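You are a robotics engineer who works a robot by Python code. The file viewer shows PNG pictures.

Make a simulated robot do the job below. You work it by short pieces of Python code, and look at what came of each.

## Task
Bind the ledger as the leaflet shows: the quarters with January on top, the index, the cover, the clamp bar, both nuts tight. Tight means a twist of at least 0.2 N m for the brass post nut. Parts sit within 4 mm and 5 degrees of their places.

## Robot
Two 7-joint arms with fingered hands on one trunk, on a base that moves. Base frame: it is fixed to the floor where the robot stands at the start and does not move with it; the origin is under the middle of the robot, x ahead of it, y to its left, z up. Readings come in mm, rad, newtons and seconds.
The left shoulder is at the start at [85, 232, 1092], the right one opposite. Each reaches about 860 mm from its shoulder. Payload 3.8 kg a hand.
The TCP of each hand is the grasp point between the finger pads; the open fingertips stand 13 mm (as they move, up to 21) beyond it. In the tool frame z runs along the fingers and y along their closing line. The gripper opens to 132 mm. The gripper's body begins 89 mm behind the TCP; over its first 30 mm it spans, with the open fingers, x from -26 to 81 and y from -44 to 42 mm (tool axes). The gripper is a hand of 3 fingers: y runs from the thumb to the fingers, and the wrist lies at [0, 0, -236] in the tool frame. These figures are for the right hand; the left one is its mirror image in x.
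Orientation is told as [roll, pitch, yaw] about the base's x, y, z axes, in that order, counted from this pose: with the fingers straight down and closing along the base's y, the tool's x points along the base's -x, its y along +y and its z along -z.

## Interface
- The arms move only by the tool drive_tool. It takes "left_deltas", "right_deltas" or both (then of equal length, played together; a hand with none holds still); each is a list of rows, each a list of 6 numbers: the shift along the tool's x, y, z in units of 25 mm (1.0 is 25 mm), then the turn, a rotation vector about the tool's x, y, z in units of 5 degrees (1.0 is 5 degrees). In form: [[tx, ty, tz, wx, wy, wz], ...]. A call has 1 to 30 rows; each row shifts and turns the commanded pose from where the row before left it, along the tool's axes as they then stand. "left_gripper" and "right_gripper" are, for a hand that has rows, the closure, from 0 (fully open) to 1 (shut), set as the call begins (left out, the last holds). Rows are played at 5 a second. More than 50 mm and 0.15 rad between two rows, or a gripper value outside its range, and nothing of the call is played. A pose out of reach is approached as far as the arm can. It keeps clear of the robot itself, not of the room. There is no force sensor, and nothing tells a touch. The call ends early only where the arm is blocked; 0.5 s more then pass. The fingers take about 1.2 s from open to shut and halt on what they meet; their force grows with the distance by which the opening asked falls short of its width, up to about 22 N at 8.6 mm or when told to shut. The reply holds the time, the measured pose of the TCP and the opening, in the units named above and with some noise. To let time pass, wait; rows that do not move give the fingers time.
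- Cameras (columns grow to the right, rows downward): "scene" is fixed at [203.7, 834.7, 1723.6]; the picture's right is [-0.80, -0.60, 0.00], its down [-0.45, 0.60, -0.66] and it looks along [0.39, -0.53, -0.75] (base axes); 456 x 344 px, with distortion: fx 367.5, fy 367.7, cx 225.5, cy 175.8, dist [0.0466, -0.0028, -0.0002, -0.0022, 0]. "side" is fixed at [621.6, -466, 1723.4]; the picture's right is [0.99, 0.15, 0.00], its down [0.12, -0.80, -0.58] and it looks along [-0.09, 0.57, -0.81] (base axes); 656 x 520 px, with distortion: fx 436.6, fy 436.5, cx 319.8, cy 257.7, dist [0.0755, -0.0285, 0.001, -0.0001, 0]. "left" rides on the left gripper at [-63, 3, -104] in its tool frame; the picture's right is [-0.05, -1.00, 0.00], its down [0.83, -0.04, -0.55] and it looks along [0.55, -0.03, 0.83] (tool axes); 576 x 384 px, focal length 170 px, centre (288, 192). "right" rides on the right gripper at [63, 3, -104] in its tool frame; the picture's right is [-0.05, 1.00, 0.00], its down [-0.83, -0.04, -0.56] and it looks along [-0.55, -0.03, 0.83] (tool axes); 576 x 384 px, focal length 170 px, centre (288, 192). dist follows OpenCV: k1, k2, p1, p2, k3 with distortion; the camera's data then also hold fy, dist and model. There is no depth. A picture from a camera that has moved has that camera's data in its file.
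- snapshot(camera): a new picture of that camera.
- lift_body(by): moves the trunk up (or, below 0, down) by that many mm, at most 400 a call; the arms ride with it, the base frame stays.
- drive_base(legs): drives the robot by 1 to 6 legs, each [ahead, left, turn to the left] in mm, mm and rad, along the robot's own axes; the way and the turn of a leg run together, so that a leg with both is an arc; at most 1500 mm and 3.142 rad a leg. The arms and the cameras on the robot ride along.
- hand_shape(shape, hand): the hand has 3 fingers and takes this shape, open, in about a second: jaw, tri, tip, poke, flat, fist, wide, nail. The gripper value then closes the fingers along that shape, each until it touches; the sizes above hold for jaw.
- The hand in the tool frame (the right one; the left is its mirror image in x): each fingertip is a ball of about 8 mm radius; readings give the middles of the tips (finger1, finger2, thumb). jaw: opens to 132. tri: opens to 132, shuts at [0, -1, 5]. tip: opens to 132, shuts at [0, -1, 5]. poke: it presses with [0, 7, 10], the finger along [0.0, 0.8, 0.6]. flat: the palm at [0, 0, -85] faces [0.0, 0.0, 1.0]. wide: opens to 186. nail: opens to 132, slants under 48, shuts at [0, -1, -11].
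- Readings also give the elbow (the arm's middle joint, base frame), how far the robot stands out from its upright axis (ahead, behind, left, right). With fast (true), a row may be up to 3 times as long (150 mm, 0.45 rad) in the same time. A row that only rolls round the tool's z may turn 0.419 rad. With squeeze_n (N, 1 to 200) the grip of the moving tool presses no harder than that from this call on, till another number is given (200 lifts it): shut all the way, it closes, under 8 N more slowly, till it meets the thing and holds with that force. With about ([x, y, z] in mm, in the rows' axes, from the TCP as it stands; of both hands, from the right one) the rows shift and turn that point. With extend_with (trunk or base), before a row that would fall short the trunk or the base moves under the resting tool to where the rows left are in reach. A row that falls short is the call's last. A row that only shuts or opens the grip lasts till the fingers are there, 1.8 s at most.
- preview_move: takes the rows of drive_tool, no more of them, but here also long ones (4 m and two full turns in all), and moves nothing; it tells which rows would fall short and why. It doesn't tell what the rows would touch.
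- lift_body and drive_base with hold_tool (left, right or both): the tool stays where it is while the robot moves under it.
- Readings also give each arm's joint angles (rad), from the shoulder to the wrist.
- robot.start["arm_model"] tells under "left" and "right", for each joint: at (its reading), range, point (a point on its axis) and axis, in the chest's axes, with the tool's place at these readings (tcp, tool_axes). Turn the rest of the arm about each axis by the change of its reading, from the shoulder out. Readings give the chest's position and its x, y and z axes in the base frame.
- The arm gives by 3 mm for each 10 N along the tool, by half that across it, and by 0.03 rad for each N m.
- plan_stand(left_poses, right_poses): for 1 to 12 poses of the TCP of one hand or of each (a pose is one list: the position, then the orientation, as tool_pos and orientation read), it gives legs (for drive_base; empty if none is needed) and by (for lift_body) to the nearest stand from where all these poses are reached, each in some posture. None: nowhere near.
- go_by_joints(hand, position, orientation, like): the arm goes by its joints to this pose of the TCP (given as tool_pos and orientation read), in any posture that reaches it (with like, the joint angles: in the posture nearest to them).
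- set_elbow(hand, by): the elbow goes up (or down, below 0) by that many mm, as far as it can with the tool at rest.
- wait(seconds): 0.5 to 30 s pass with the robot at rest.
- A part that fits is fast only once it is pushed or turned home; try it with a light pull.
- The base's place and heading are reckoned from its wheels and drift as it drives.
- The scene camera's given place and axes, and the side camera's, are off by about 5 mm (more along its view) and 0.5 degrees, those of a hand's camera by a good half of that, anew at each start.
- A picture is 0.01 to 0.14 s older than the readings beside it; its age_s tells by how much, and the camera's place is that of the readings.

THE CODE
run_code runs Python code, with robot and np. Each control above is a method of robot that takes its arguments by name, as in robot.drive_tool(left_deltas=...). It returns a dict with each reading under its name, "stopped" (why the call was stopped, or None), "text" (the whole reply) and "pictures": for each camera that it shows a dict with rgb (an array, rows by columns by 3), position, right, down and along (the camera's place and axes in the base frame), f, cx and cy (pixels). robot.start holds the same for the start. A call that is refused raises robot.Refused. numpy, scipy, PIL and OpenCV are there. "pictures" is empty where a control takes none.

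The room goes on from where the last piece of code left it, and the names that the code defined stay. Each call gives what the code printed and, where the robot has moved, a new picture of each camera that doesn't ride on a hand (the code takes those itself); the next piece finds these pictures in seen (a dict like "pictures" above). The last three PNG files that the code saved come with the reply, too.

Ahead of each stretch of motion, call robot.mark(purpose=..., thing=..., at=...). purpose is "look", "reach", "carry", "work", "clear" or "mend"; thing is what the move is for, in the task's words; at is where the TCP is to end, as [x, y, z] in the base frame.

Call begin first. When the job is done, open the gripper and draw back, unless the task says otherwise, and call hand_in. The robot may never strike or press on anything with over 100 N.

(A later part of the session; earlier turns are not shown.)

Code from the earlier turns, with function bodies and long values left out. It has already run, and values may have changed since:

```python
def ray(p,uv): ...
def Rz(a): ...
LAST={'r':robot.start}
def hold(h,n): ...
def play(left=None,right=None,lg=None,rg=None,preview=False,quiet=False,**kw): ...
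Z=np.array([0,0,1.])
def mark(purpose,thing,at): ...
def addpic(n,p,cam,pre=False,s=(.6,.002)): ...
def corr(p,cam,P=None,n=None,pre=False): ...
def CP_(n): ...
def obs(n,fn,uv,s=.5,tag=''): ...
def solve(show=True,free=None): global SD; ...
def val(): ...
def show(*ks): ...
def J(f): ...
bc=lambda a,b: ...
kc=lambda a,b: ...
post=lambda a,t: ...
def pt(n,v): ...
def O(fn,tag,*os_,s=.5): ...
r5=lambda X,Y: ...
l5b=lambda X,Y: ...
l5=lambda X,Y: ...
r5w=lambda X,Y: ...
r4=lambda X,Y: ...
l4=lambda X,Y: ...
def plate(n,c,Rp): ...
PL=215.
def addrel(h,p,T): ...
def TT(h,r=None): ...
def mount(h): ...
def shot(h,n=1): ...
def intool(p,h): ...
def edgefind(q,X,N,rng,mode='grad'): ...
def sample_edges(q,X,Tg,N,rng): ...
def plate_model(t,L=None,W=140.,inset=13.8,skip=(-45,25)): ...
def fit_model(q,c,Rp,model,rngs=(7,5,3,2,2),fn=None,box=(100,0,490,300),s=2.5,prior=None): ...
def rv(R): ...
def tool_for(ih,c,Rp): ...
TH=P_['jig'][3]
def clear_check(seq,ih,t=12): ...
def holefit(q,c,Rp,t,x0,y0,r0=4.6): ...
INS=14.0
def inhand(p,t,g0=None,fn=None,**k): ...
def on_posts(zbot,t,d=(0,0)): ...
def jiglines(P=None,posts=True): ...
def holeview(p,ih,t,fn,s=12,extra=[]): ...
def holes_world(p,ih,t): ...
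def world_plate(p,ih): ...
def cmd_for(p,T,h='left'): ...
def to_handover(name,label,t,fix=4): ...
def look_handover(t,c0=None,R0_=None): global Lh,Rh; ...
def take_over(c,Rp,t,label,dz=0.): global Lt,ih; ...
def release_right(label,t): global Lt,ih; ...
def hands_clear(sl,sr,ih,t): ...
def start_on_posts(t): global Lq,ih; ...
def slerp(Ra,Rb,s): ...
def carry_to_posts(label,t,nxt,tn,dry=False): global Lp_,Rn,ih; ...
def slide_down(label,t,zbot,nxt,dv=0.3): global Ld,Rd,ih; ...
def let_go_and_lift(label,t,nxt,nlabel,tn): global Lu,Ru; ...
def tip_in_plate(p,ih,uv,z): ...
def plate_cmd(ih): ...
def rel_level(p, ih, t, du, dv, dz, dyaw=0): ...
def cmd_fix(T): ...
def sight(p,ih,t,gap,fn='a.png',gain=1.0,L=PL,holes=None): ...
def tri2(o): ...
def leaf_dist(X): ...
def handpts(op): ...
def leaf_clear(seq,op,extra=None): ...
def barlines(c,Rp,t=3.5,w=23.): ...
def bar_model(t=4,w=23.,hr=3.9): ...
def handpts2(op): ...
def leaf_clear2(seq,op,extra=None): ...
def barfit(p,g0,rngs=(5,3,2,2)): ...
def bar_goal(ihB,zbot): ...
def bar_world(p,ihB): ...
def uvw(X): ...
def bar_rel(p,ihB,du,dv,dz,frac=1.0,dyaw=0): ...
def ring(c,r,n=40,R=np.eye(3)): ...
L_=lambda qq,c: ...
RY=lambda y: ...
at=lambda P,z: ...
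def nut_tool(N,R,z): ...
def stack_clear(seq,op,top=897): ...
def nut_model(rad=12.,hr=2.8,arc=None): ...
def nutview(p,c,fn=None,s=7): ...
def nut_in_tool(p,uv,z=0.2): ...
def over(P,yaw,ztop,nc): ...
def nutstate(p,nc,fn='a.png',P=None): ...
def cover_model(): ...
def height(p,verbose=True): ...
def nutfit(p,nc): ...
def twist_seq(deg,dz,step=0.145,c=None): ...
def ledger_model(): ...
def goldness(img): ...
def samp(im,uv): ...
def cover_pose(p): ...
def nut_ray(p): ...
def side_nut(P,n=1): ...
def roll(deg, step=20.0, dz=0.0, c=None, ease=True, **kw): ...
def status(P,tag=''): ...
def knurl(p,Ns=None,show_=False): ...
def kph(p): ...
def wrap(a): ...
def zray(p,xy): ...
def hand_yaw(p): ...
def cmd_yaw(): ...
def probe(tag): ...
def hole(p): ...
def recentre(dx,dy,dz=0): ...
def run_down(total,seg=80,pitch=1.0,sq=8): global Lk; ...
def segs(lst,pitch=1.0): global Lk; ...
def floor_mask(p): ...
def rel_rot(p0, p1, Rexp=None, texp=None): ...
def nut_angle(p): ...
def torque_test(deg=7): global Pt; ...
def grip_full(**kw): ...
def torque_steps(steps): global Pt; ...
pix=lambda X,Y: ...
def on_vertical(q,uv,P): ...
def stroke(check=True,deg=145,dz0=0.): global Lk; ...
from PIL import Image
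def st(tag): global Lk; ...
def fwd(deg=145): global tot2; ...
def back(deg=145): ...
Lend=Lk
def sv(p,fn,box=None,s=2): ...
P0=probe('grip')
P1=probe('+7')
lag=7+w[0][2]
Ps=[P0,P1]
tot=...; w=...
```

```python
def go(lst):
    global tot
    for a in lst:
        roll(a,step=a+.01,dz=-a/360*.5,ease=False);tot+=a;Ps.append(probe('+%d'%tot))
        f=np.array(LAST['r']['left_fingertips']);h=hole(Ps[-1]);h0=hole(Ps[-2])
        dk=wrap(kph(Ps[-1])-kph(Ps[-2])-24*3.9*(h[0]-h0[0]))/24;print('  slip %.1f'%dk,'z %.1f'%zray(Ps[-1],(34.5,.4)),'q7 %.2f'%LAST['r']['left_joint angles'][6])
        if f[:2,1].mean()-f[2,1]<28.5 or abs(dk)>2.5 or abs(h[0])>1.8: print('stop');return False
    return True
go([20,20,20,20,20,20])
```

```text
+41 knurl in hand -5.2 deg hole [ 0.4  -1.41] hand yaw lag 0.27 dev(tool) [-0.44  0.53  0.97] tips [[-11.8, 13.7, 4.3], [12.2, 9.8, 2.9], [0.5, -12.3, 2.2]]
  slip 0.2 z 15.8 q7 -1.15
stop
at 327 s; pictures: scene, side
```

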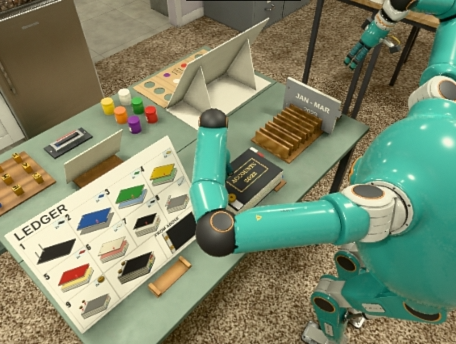

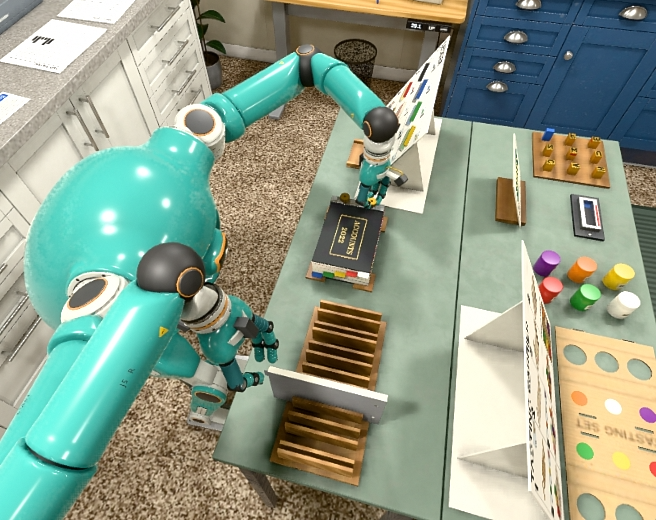

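```python
play(left=hold('left',1),lg=1-31/186,quiet=True);Po=probe('open')
w=rel_rot(Ps[-1],Po);print('spring on release',w, 'z',zray(Po,(34.5,.4)))
h=hole(Po)
if abs(h[0]-.1)>.6 or abs(h[1]+2.3)>1.2: play(left=[recentre(h[0]-.1,(h[1]+2.3)*.6)],quiet=True)
torque_steps([3,2,2])
```

```text
open knurl in hand -4.7 deg hole [ 0.26 -1.11] hand yaw lag 0.44 dev(tool) [-0.67  0.02  0.44] tips [[-12.5, 23.9, 5.5], [12.3, 23.4, 5.2], [-0.7, -23.9, 4.1]]
spring on release (array([-0.04,  0.19,  0.1 ]), np.int64(20), np.float64(0.11739958925788585)) z 15.867796217271092
grip knurl in hand 0.9 deg hole [3.06 0.71] hand yaw lag 0.41 dev(tool) [ 0.68 -4.38 -0.52] tips [[-11.5, 19.3, 4.8], [11.9, -4.2, -1.6], [-0.4, -6.9, 2.6]]
+3 knurl in hand -5.2 deg hole [2.89 3.09] hand yaw lag 0.40 dev(tool) [-0.29 -3.15  0.21] tips [[-11.5, 17.8, 5.4], [12.0, -6.1, -2.9], [-0.4, -6.9, 2.6]]
   lag 0.19 deg = 0.11 N m [-0.   -0.15 -2.81]
slipped
at 331 s; pictures: scene, side
```

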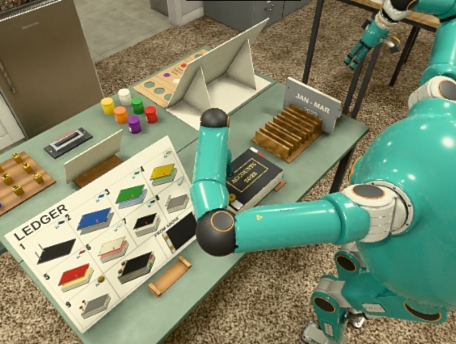

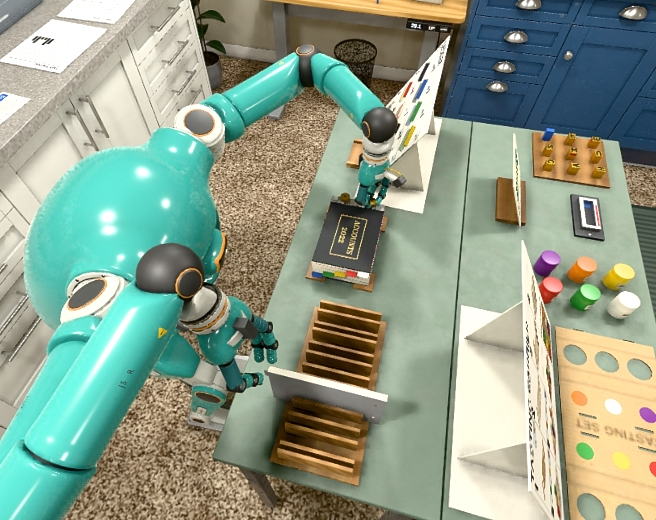

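```python
mark('mend','far nut',[640,310,904])
Pbad=Pt[-1]
play(left=hold('left',1),lg=1-33/186,quiet=True);Po2=probe('open')
print(zray(Po2,(34.5,.4)))
box=(220,120,360,270)
ims=[Image.fromarray(np.clip(p['rgb'],0,255).astype(np.uint8)).crop(box).resize((560,600),Image.BICUBIC) for p in (Ps[2],Ps[-1],Po,Pt[0],Pbad,Po2)]
W=Image.new('RGB',(560*3,1200))
for i,im in enumerate(ims):W.paste(im,(560*(i%3),600*(i//3)))
W.save('a.png')
```

```text
open knurl in hand -4.2 deg hole [-0.04 -0.71] hand yaw lag 0.40 dev(tool) [-1.17  0.22  0.6 ] tips [[-12.0, 25.2, 5.2], [12.4, 28.8, 5.6], [-0.4, -25.4, 4.5]]
15.505259157938283
at 333 s; pictures: scene, side, a.png
```

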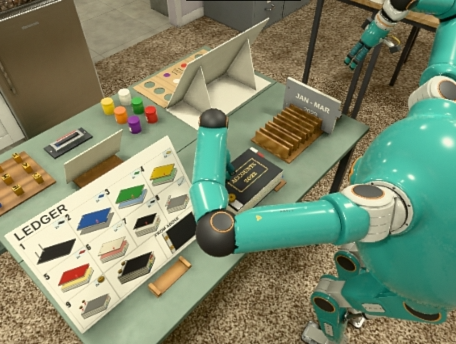

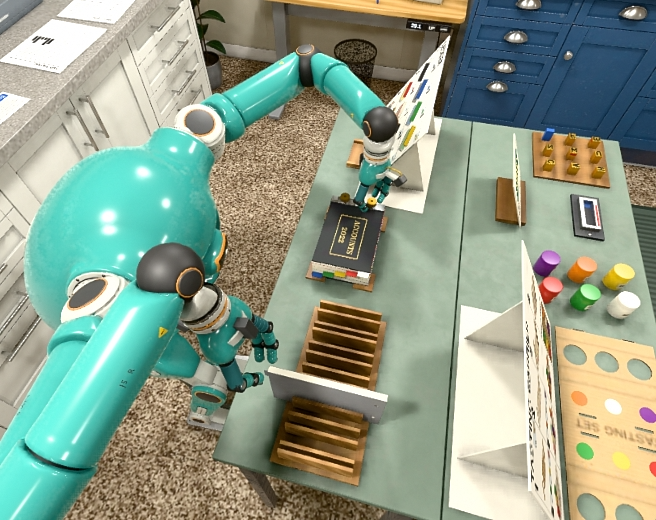

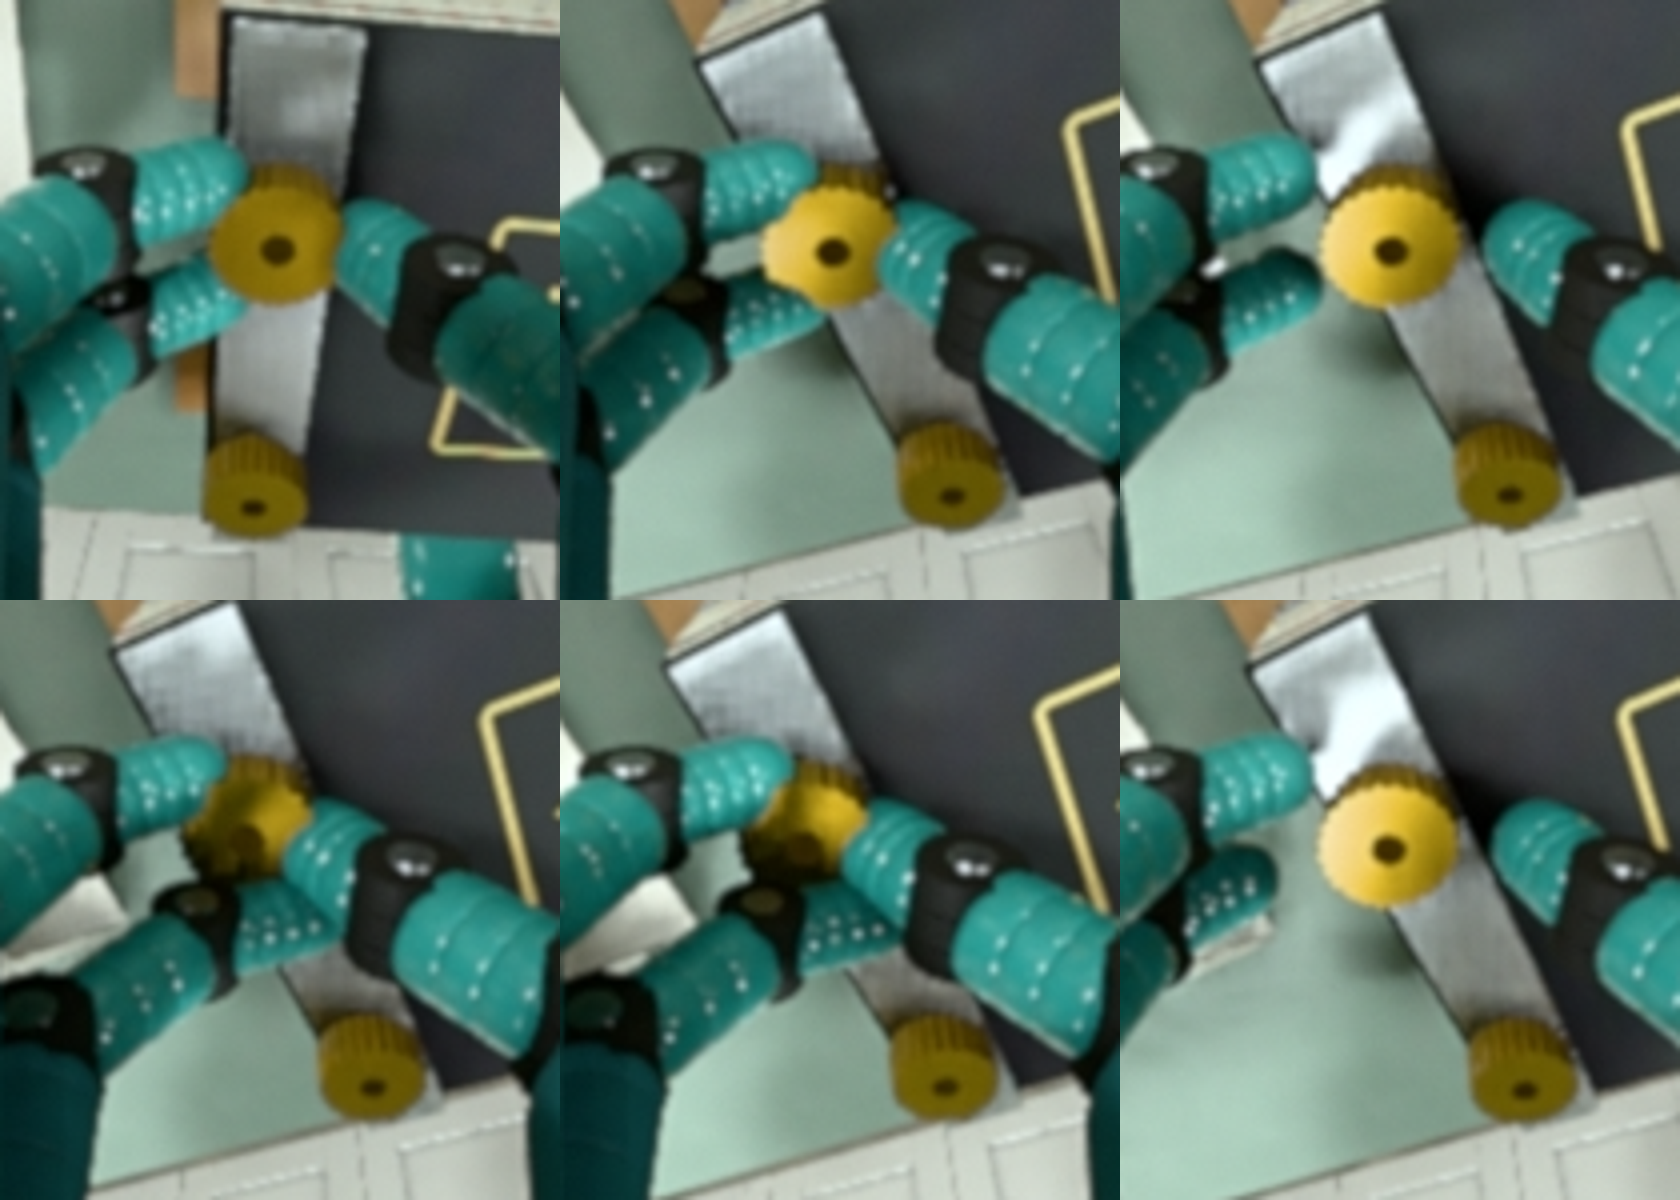

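```python
mark('work','far nut',[640,310,904])
play(left=[recentre(-1.3,1.7,0.2)],lg=1-29/186,quiet=True)
Pa=probe('centred')
play(left=hold('left',1),lg=1.0,squeeze_n=8,quiet=True)
Pb=probe('light')
f=np.array(LAST['r']['left_fingertips']);print(f[0,1]-f[1,1])
```

```text
centred knurl in hand -4.3 deg hole [ 1.7  -2.39] hand yaw lag 0.51 dev(tool) [-1.55  0.14  0.37] tips [[-11.5, 23.4, 5.3], [12.2, 23.7, 4.2], [0.3, -23.5, 4.5]]
light knurl in hand -4.2 deg hole [ 1.56 -2.43] hand yaw lag 0.49 dev(tool) [-1.47 -0.11  0.42] tips [[-11.8, 20.8, 4.6], [12.7, 16.9, 4.2], [0.0, -17.7, 3.9]]
3.900000000000002
at 335 s; pictures: scene, side
```

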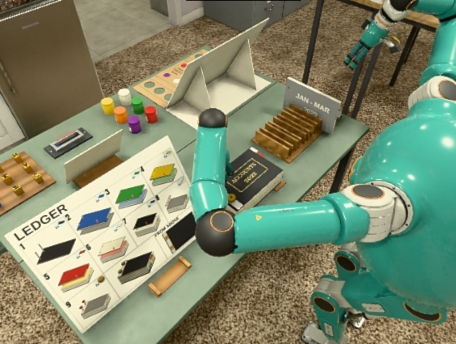

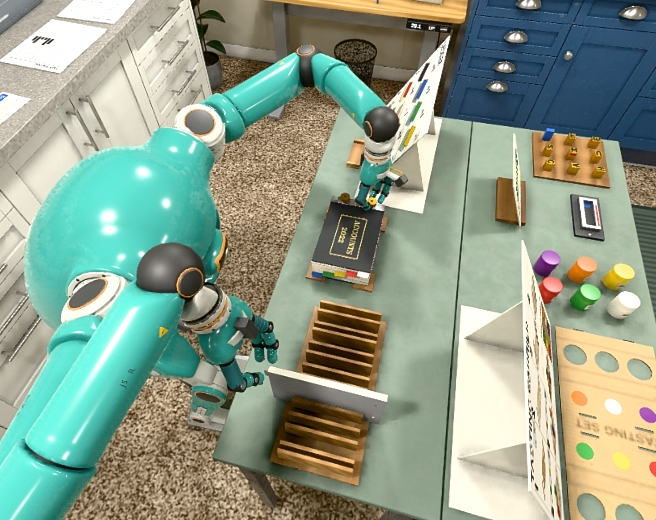

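```python
for i in range(3):
    r=robot.snapshot(camera='left');print(r.get('left_fingertips'),r.get('time_s'))
Pb=shot('left');print(hole(Pb))
ims=[Image.fromarray(np.clip(p['rgb'],0,255).astype(np.uint8)).crop((240,140,340,220)).resize((700,560),Image.BICUBIC) for p in (Ps[0],Ps[2],Pa,Pb)]
W=Image.new('RGB',(1400,1120))
for i,im in enumerate(ims):W.paste(im,(700*(i%2),560*(i//2)))
W.save('a.png')
```

```text
None None
None None
None None
[ 1.56 -2.42]
at 335 s; pictures: a.png
```

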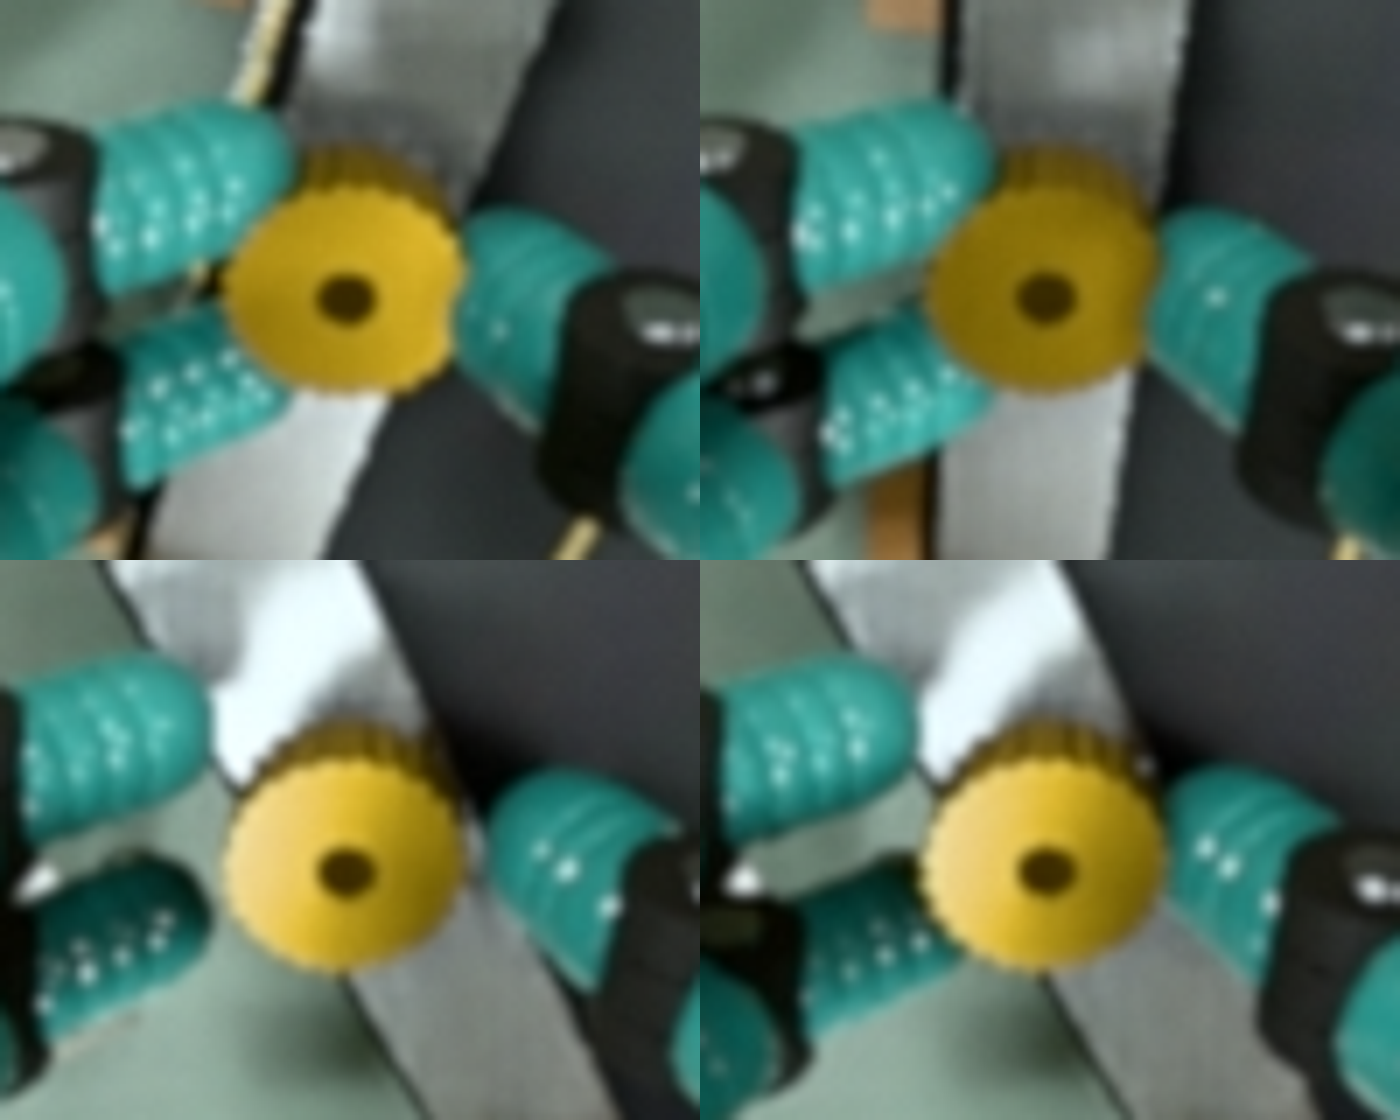

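```python
print(mount('left'))
for nm,p in [('Lend',Lend),('P0',P0),('P1',P1),('+14',Ps[2]),('+21',Ps[3]),('+41',Ps[4]),('Po',Po),('Po2',Po2),('Pa',Pa),('Pb',Pb)]:
    c,yw,sc=cover_pose(p);q=corr(p,'left')
    print(nm,'tool z %.1f'%p['T'][0][2],'cover',c,'yaw %.2f'%np.degrees(yw),'tool over bar top %.1f'%(p['T'][0][2]-c[2]-6),sc)
```

```text
(array([ -62.68,    3.33, -104.11]), array([[-0.05,  0.83,  0.55],
       [-1.  , -0.04, -0.03],
       [-0.  , -0.56,  0.83]]))
Lend tool z 903.7 cover [598.81 220.48 880.61] yaw -0.23 tool over bar top 17.1 0.5918008867096274
P0 tool z 903.3 cover [595.58 217.67 882.08] yaw -0.53 tool over bar top 15.2 0.6314612473624311
P1 tool z 903.8 cover [594.91 217.95 882.46] yaw -0.72 tool over bar top 15.4 0.6711281772119662
+14 tool z 904.2 cover [594.88 219.12 882.78] yaw -0.68 tool over bar top 15.4 0.7943925574809798
+21 tool z 904.1 cover [595.17 219.08 882.52] yaw -0.27 tool over bar top 15.6 0.8615994032475081
+41 tool z 902.9 cover [595.47 219.18 881.94] yaw -0.18 tool over bar top 14.9 0.9230410921033758
Po tool z 903.4 cover [595.51 218.91 882.01] yaw -0.17 tool over bar top 15.4 0.912138609562803
Po2 tool z 903.3 cover [596.02 219.13 881.77] yaw -0.34 tool over bar top 15.5 0.9149359587705223
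Pa tool z 903.7 cover [596.   219.09 882.33] yaw -0.39 tool over bar top 15.4 0.917930772764346
Pb tool z 903.6 cover [595.82 218.8  882.37] yaw -0.39 tool over bar top 15.3 0.9209992670799982
at 335 s; pictures: none, as the robot has not moved
```

```python
play(left=[recentre(0,0,2.0)],lg=1-29/186,quiet=True)
Pa=probe('raised')
play(left=hold('left',1),lg=1.0,squeeze_n=8,quiet=True)
Pb=probe('light')
c,yw,sc=cover_pose(Pb);print('tool over bar top %.1f'%(Pb['T'][0][2]-c[2]-6))
sv(Pb,'a.png',(240,140,340,220),7)
```

```text
raised knurl in hand -4.2 deg hole [ 1.08 -2.51] hand yaw lag 0.48 dev(tool) [-0.55  0.21  1.57] tips [[-12.1, 22.9, 4.6], [12.0, 18.7, 5.0], [-0.4, -19.4, 4.2]]
light knurl in hand -4.4 deg hole [ 0.81 -2.6 ] hand yaw lag 0.48 dev(tool) [-0.49  0.28  1.72] tips [[-11.8, 17.4, 5.2], [11.5, 17.1, 4.9], [-0.2, -18.8, 4.1]]
tool over bar top 17.0
at 336 s; pictures: scene, side, a.png
```

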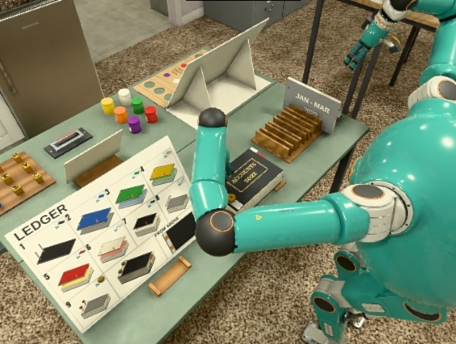

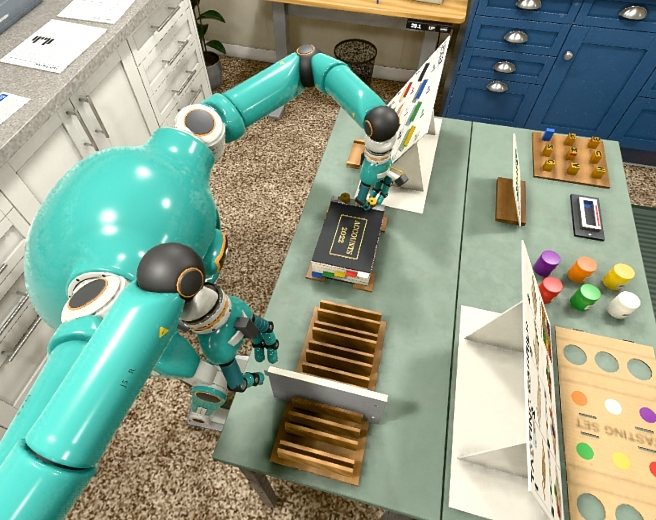

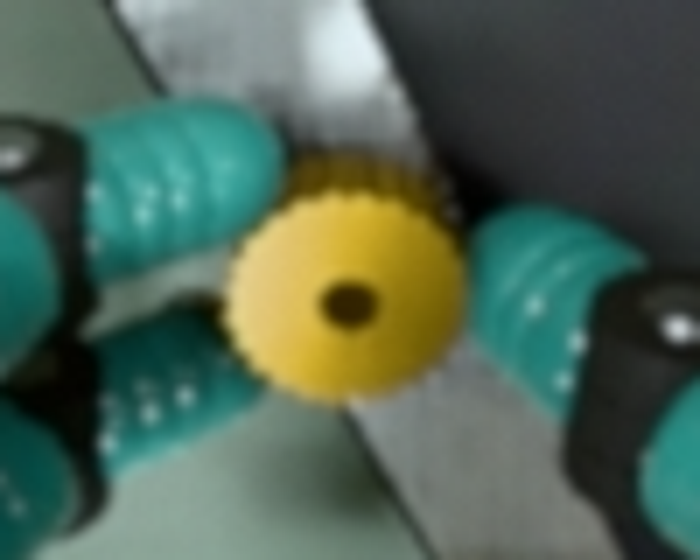

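```python
grip_full(squeeze_n=200);Pt=[probe('grip')];tot=0
def steps(lst):
    global tot
    for a in lst:
        f=np.array(LAST['r']['left_fingertips'])
        if f[:2,1].mean()-f[2,1]<28 or abs(f[0,1]-f[1,1])>5: print('uneven or slipped');return False
        roll(a,step=a+.01,ease=False);tot+=a;Pt.append(probe('+%g'%tot))
        w=rel_rot(Pt[0],Pt[-1]);lag=tot+w[0][2];print('   lag %.2f deg = %.2f N m'%(lag,np.radians(lag)/.03),w)
    return True
steps([3,2,2])
```

```text
grip knurl in hand -4.4 deg hole [ 1.08 -2.26] hand yaw lag 0.47 dev(tool) [-0.56 -0.02  2.01] tips [[-11.6, 15.9, 4.7], [12.4, 14.9, 5.1], [-0.1, -17.6, 3.4]]
+3 knurl in hand -3.2 deg hole [ 1.04 -2.24] hand yaw lag 0.49 dev(tool) [-1.15 -0.06  1.7 ] tips [[-11.6, 15.9, 4.7], [12.4, 14.9, 5.1], [-0.1, -17.6, 3.4]]
   lag 0.10 deg = 0.06 N m (array([ 0.04, -0.03, -2.9 ]), np.int64(27), np.float64(0.9587139900808097))
+5 knurl in hand -2.8 deg hole [ 0.95 -2.26] hand yaw lag 0.99 dev(tool) [-1.21 -0.56  2.65] tips [[-11.6, 15.9, 4.7], [12.4, 14.9, 5.1], [-0.1, -17.6, 3.4]]
   lag 0.66 deg = 0.39 N m (array([ 0.09, -0.11, -4.34]), np.int64(27), np.float64(0.9233975038544884))
+7 knurl in hand -1.6 deg hole [ 0.59 -2.26] hand yaw lag 0.91 dev(tool) [-0.64 -0.3   1.78] tips [[-11.6, 15.9, 4.7], [12.4, 14.9, 5.1], [-0.1, -17.6, 3.4]]
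   lag 0.63 deg = 0.36 N m (array([ 0.06, -0.06, -6.37]), np.int64(27), np.float64(1.658129389179706))
at 339 s; pictures: scene, side
```

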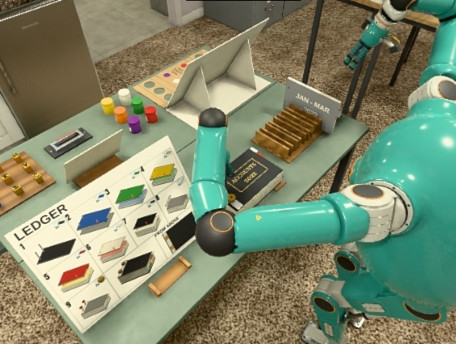

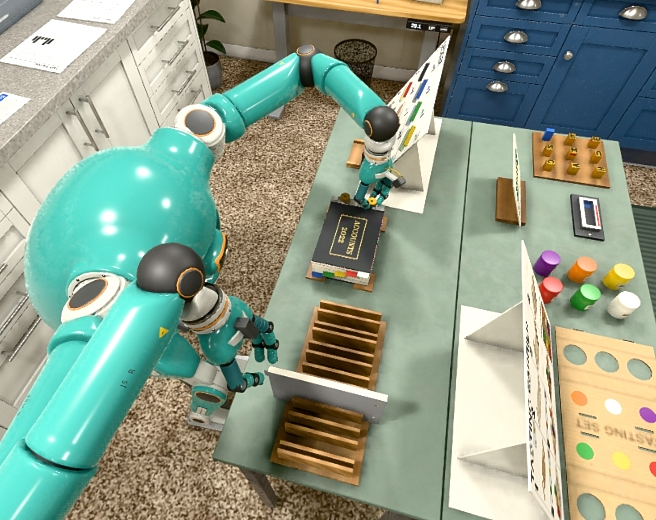

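```python
sv(Pt[0],'a.png',None,2)
m=floor_mask(Pt[0]);Image.fromarray(m).save('b.png')
```

```text
at 339 s; pictures: a.png, b.png
```

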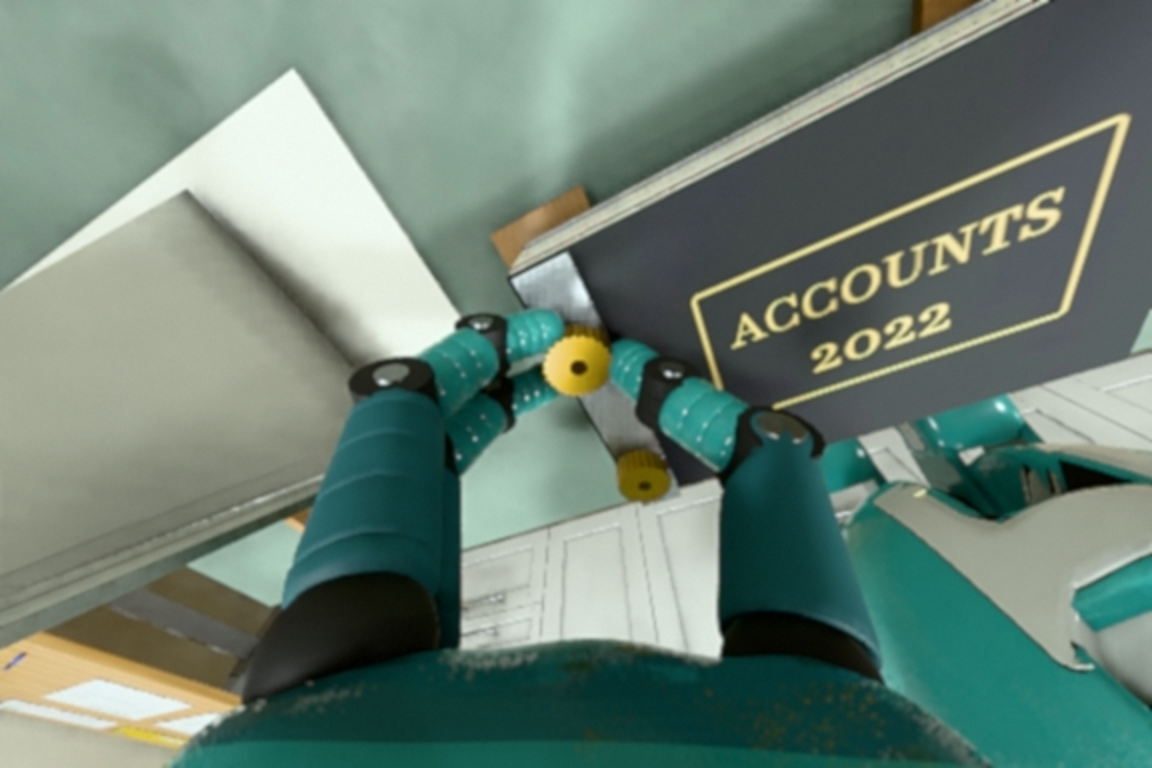

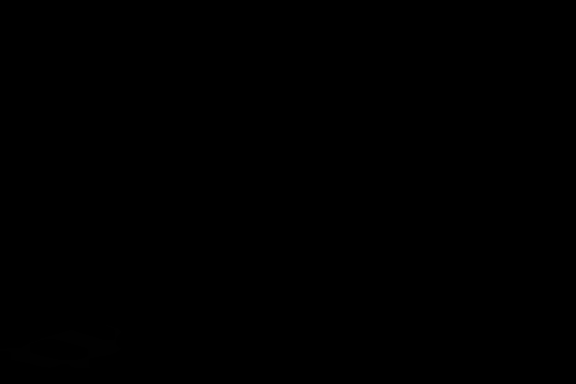

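```python
def steps(lst):
    global tot
    for a in lst:
        f=np.array(LAST['r']['left_fingertips'])
        if f[:2,1].mean()-f[2,1]<28 or abs(f[0,1]-f[1,1])>5: print('uneven or slipped');return False
        roll(a,step=a+.01,ease=False);tot+=a;Pt.append(probe('+%g'%tot))
        print('   slip %.1f'%(wrap(kph(Pt[-1])-kph(Pt[-2]))/24),'amp %.1f'%abs(knurl(Pt[-1],[24])[24]))
    return True
steps([6,6])
```

```text
+13 knurl in hand -2.0 deg hole [ 0.53 -2.25] hand yaw lag 0.33 dev(tool) [-1.    0.55  0.24] tips [[-11.6, 15.9, 4.7], [12.4, 14.9, 5.1], [-0.1, -17.6, 3.4]]
   slip -0.5 amp 2.1
+19 knurl in hand -3.2 deg hole [ 0.77 -2.23] hand yaw lag 0.80 dev(tool) [-1.36 -0.19  0.28] tips [[-11.6, 15.9, 4.7], [12.4, 14.9, 5.1], [-0.1, -17.6, 3.4]]
   slip -1.2 amp 1.7
at 340 s; pictures: scene, side
```

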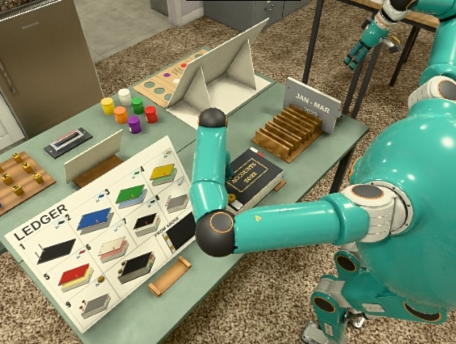

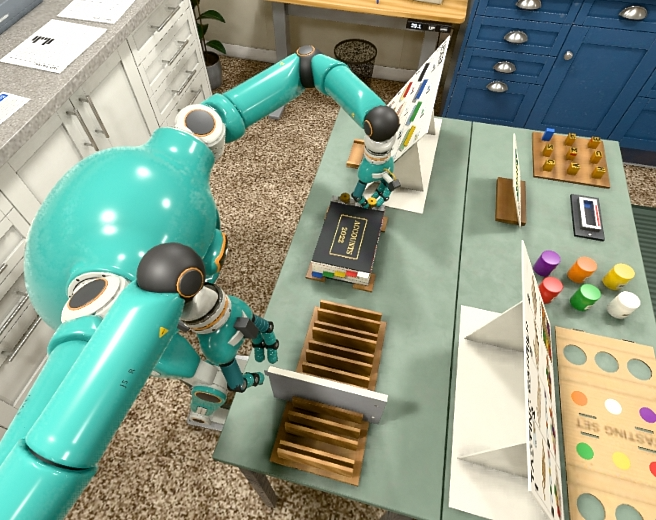

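```python
def steps(lst,lim=3.):
    global tot
    for a in lst:
        f=np.array(LAST['r']['left_fingertips'])
        if f[:2,1].mean()-f[2,1]<30 or abs(f[0,1]-f[1,1])>4: print('uneven or slipped');return False
        roll(a,step=a+.01,ease=False);tot+=a;Pt.append(probe('+%g'%tot))
        s=wrap(kph(Pt[-1])-kph(Pt[-2]))/24
        print('   slip %.1f'%s,'amp %.1f'%abs(knurl(Pt[-1],[24])[24]),'z %.1f'%zray(Pt[-1],(34.5,.4)),'q7 %.2f'%LAST['r']['left_joint angles'][6])
        if abs(s)>lim: return False
    return True
steps([22,20,20,20])
```

```text
+41 knurl in hand -2.1 deg hole [ 0.67 -2.14] hand yaw lag 0.31 dev(tool) [-1.49  0.58  1.04] tips [[-11.6, 15.9, 4.7], [12.4, 14.9, 5.1], [-0.1, -17.6, 3.4]]
   slip 1.2 amp 2.4 z 16.1 q7 -1.93
+61 knurl in hand -2.2 deg hole [ 0.51 -2.24] hand yaw lag 0.32 dev(tool) [0.03 0.62 0.8 ] tips [[-11.6, 15.9, 4.7], [12.4, 14.9, 5.1], [-0.1, -17.6, 3.4]]
   slip -0.2 amp 1.9 z 16.8 q7 -2.28
+81 knurl in hand -0.4 deg hole [ 0.23 -2.34] hand yaw lag 0.22 dev(tool) [0.57 0.11 1.24] tips [[-11.6, 15.9, 4.7], [12.1, 14.2, 4.6], [-0.1, -17.6, 3.4]]
   slip 1.8 amp 2.2 z 17.5 q7 -2.63
+101 knurl in hand 6.7 deg hole [-1.27 -2.16] hand yaw lag 0.29 dev(tool) [ 1.24 -0.33  0.49] tips [[-11.6, 15.9, 4.7], [12.2, 13.1, 5.2], [0.9, -16.3, 3.0]]
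   slip 7.1 amp 1.8 z 18.3 q7 -2.98
at 343 s; pictures: scene, side
```

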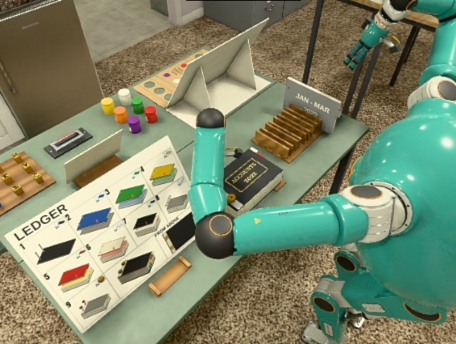

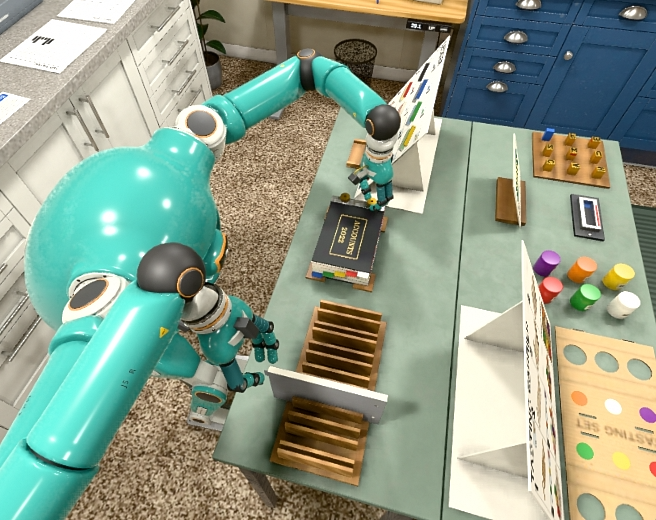

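```python
Pl=Pt[-1]
play(left=hold('left',1),lg=1-31/186,quiet=True);Po=probe('open')
print('spring on release',rel_rot(Pl,Po))
print('stroke',[rel_rot(Pt[i],Pt[i+1]) for i in (-3,-2)])
roll(-90,step=23.5);Pa=probe('back')
c,yw,sc=cover_pose(Pa);print('tool over bar top %.1f'%(Pa['T'][0][2]-c[2]-6),'z',zray(Pa,(34.5,.4)))
box=(240,140,340,220)
ims=[Image.fromarray(np.clip(p['rgb'],0,255).astype(np.uint8)).crop(box).resize((700,560),Image.BICUBIC) for p in (Pt[-2],Pl,Po,Pa)]
W=Image.new('RGB',(1400,1120))
for i,im in enumerate(ims):W.paste(im,(700*(i%2),560*(i//2)))
W.save('a.png')
```

```text
open knurl in hand 6.7 deg hole [-0.52 -3.06] hand yaw lag 0.39 dev(tool) [ 0.46  0.96 -0.34] tips [[-11.8, 22.7, 4.5], [11.8, 23.5, 5.2], [0.3, -25.0, 4.1]]
spring on release (array([-0.04,  0.01,  0.12]), np.int64(248), np.float64(0.030485293488823118))
stroke [(array([ -0.2 ,   0.1 , -20.07]), np.int64(26), np.float64(0.20675328071251897)), (array([  0.08,   0.04, -19.99]), np.int64(182), np.float64(2.0313840047856218))]
back knurl in hand 6.9 deg hole [ 0.1  -3.06] hand yaw lag 0.39 dev(tool) [-0.12  0.76  0.1 ] tips [[-11.8, 22.7, 4.5], [11.8, 23.5, 5.2], [0.3, -25.0, 4.1]]
tool over bar top 18.5 z 15.32916355201121
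at 346 s; pictures: scene, side, a.png
```

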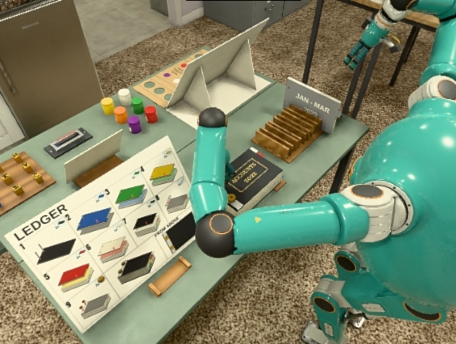

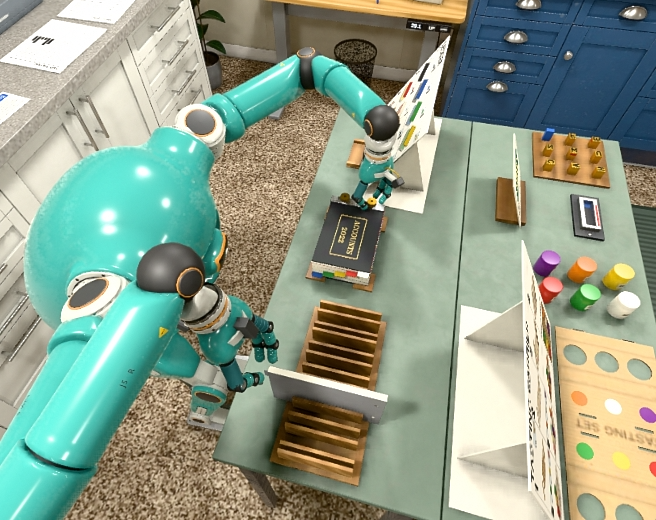

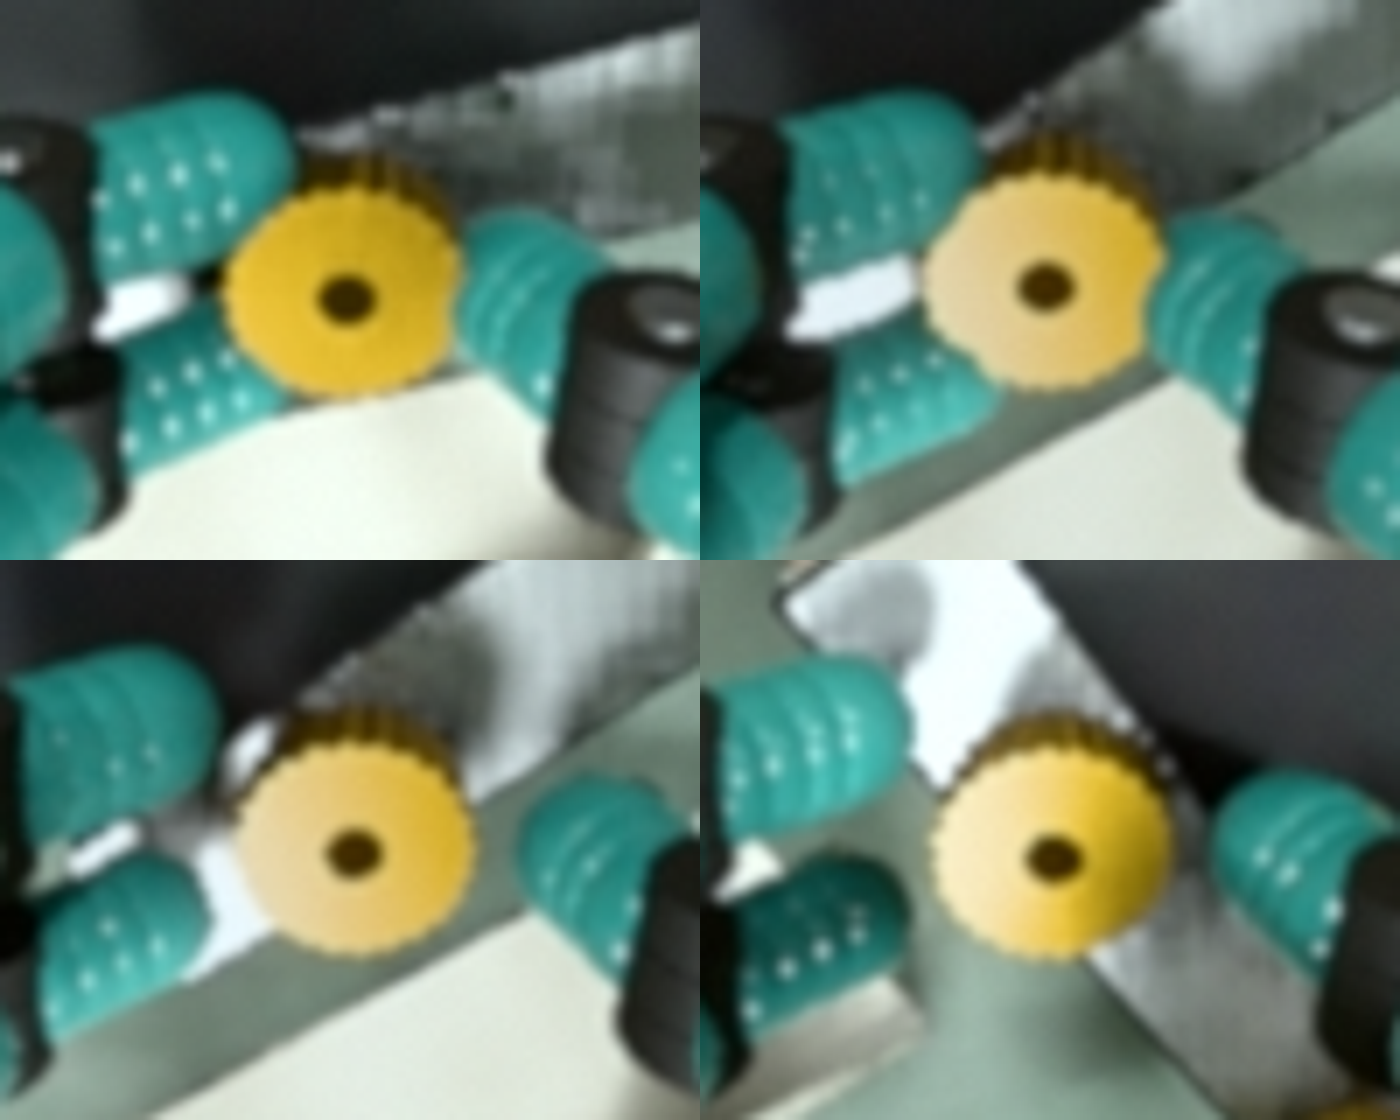

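```python
play(left=[recentre(-.2,-.6,-1.0)],quiet=True)
play(left=hold('left',1),lg=1.0,squeeze_n=8,quiet=True);Pb=probe('light')
f=np.array(LAST['r']['left_fingertips'])
def steps(lst,lim=3.5):
    global tot
    for a in lst:
        f=np.array(LAST['r']['left_fingertips'])
        if f[:2,1].mean()-f[2,1]<30 or abs(f[0,1]-f[1,1])>4: print('uneven or slipped');return False
        roll(a,step=a+.01,ease=False);tot+=a;Pt.append(probe('+%g'%tot))
        dh=hole(Pt[-1])[0]-hole(Pt[-2])[0];s=wrap(kph(Pt[-1])-kph(Pt[-2])-24*3.9*dh)/24
        print('   slip %.1f'%s,'dh %.2f'%dh,'q7 %.2f'%LAST['r']['left_joint angles'][6])
        if abs(s)>lim: return False
    return True
if abs(f[0,1]-f[1,1])<2.5:
    grip_full(squeeze_n=200);Pt=[probe('grip')];tot=0
    steps([7,20,20,20,20])
```

```text
light knurl in hand -7.2 deg hole [-0.37 -2.79] hand yaw lag 0.21 dev(tool) [0.01 1.65 0.12] tips [[-11.2, 14.7, 5.5], [11.7, 14.4, 5.3], [-0.1, -18.8, 2.7]]
grip knurl in hand 7.2 deg hole [ 0.08 -2.46] hand yaw lag 0.21 dev(tool) [0.28 1.26 0.42] tips [[-11.2, 14.7, 5.5], [12.3, 14.3, 5.0], [-0.8, -16.3, 3.6]]
+7 knurl in hand -7.0 deg hole [-0.02 -2.59] hand yaw lag 0.96 dev(tool) [ 0.57  1.76 -0.27] tips [[-11.2, 14.7, 5.5], [12.3, 14.3, 5.0], [-0.8, -16.3, 3.6]]
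   slip 1.3 dh -0.10 q7 -1.52
+27 knurl in hand -6.3 deg hole [-0.04 -2.58] hand yaw lag 0.56 dev(tool) [0.09 0.98 0.04] tips [[-11.2, 14.7, 5.5], [12.3, 14.3, 5.0], [-0.8, -16.3, 3.6]]
   slip 0.7 dh -0.02 q7 -1.87
+47 knurl in hand -5.6 deg hole [-0.03 -2.6 ] hand yaw lag 0.87 dev(tool) [0.2  0.98 0.39] tips [[-11.2, 14.7, 5.5], [12.3, 14.3, 5.0], [-0.2, -16.8, 2.9]]
   slip 0.6 dh 0.01 q7 -2.22
+67 knurl in hand -3.9 deg hole [ 0.19 -2.88] hand yaw lag 0.70 dev(tool) [0.69 0.37 0.47] tips [[-11.2, 14.7, 5.5], [12.3, 14.3, 5.0], [-0.2, -16.8, 2.9]]
   slip 0.9 dh 0.22 q7 -2.57
+87 knurl in hand 0.9 deg hole [-0.39 -2.83] hand yaw lag 0.62 dev(tool) [1.89 0.1  0.11] tips [[-11.2, 14.7, 5.5], [12.3, 14.3, 5.0], [-0.2, -16.8, 2.9]]
   slip 7.1 dh -0.58 q7 -2.92
at 352 s; pictures: scene, side
```

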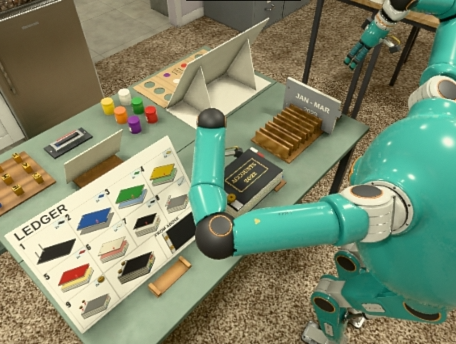

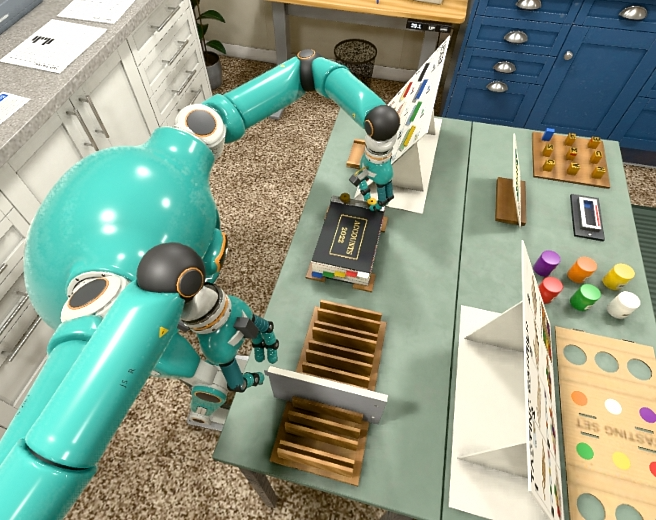

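```python
Pl=Pt[-1]
play(left=hold('left',1),lg=1-31/186,quiet=True);Po=probe('open')
print('spring on release',rel_rot(Pl,Po))
for p in Pt+[Po]:
    c,yw,sc=cover_pose(p);print('cover',c,'yaw %.2f'%np.degrees(yw),'sc %.2f'%sc,'z %.1f'%zray(p,(34.5,.4)))
```

```text
open knurl in hand 2.3 deg hole [ 0.89 -2.92] hand yaw lag 0.06 dev(tool) [ 0.56 -0.21  0.46] tips [[-11.7, 22.3, 5.3], [12.3, 23.7, 4.5], [0.1, -23.9, 3.4]]
spring on release (array([ 0.  ,  0.01, -0.46]), np.int64(243), np.float64(0.0274030433448047))
cover [595.53 220.19 881.45] yaw -0.27 sc 0.93 z 15.3
cover [595.13 221.08 881.59] yaw -0.63 sc 0.91 z 15.5
cover [595.61 220.12 881.38] yaw -0.42 sc 0.78 z 15.8
cover [595.88 220.35 880.68] yaw -0.54 sc 0.62 z 16.5
cover [596.23 220.77 880.8 ] yaw -0.35 sc 0.54 z 17.1
cover [597.54 221.08 880.55] yaw -0.28 sc 0.57 z 18.0
cover [597.11 220.81 880.89] yaw -0.09 sc 0.57 z 18.2
at 353 s; pictures: scene, side
```

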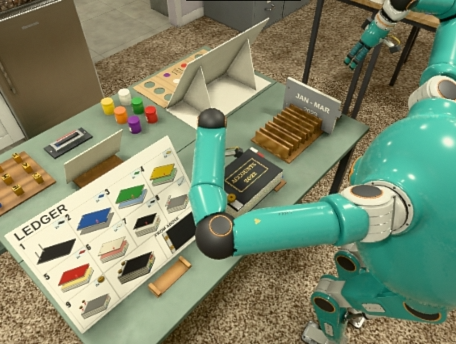

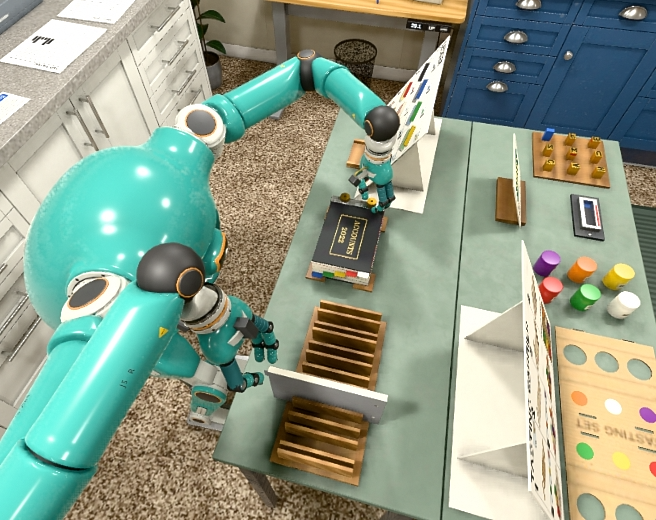

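```python
roll(-60,step=23.5);Pa=probe('back')
h=hole(Pa)
if abs(h[0]-.6)>.5 or abs(h[1]+2.4)>.8: play(left=[recentre(h[0]-.6,(h[1]+2.4)*.8)],quiet=True)
play(left=hold('left',1),lg=1.0,squeeze_n=8,quiet=True);Pb=probe('light')
f=np.array(LAST['r']['left_fingertips'])
def steps(lst,lim=3.5):
    global tot
    for a in lst:
        f=np.array(LAST['r']['left_fingertips'])
        if f[:2,1].mean()-f[2,1]<29.5 or abs(f[0,1]-f[1,1])>4: print('uneven or slipped');return False
        roll(a,step=a+.01,ease=False);tot+=a;Pt.append(probe('+%g'%tot))
        dh=hole(Pt[-1])[0]-hole(Pt[-2])[0];s=wrap(kph(Pt[-1])-kph(Pt[-2]))/24
        print('   knurl change %.1f'%s,'dh %.2f'%dh,'q7 %.2f'%LAST['r']['left_joint angles'][6])
        if abs(s)>lim: return False
    return True
if abs(f[0,1]-f[1,1])<2.5:
    grip_full(squeeze_n=200);Pt=[probe('grip')];tot=0
    steps([7,7])
```

```text
back knurl in hand 1.9 deg hole [ 1.44 -2.44] hand yaw lag 0.39 dev(tool) [-0.42  0.35  0.53] tips [[-12.2, 24.1, 5.0], [12.3, 23.7, 4.5], [0.1, -23.9, 3.4]]
light knurl in hand 2.0 deg hole [ 0.37 -2.36] hand yaw lag 0.34 dev(tool) [-0.56  0.84  0.91] tips [[-11.9, 17.2, 4.6], [12.0, 16.1, 4.8], [-0.3, -16.7, 4.4]]
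grip knurl in hand 1.8 deg hole [ 0.57 -2.3 ] hand yaw lag 0.35 dev(tool) [-0.62  0.67  1.02] tips [[-12.4, 15.7, 5.0], [12.2, 14.7, 5.0], [-0.1, -15.8, 3.7]]
+7 knurl in hand -6.4 deg hole [ 0.73 -2.34] hand yaw lag 0.45 dev(tool) [0.56 1.22 0.37] tips [[-12.4, 15.7, 5.0], [11.3, 15.2, 4.0], [-0.1, -15.8, 3.7]]
   knurl change 6.8 dh 0.17 q7 -2.00
at 358 s; pictures: scene, side
```

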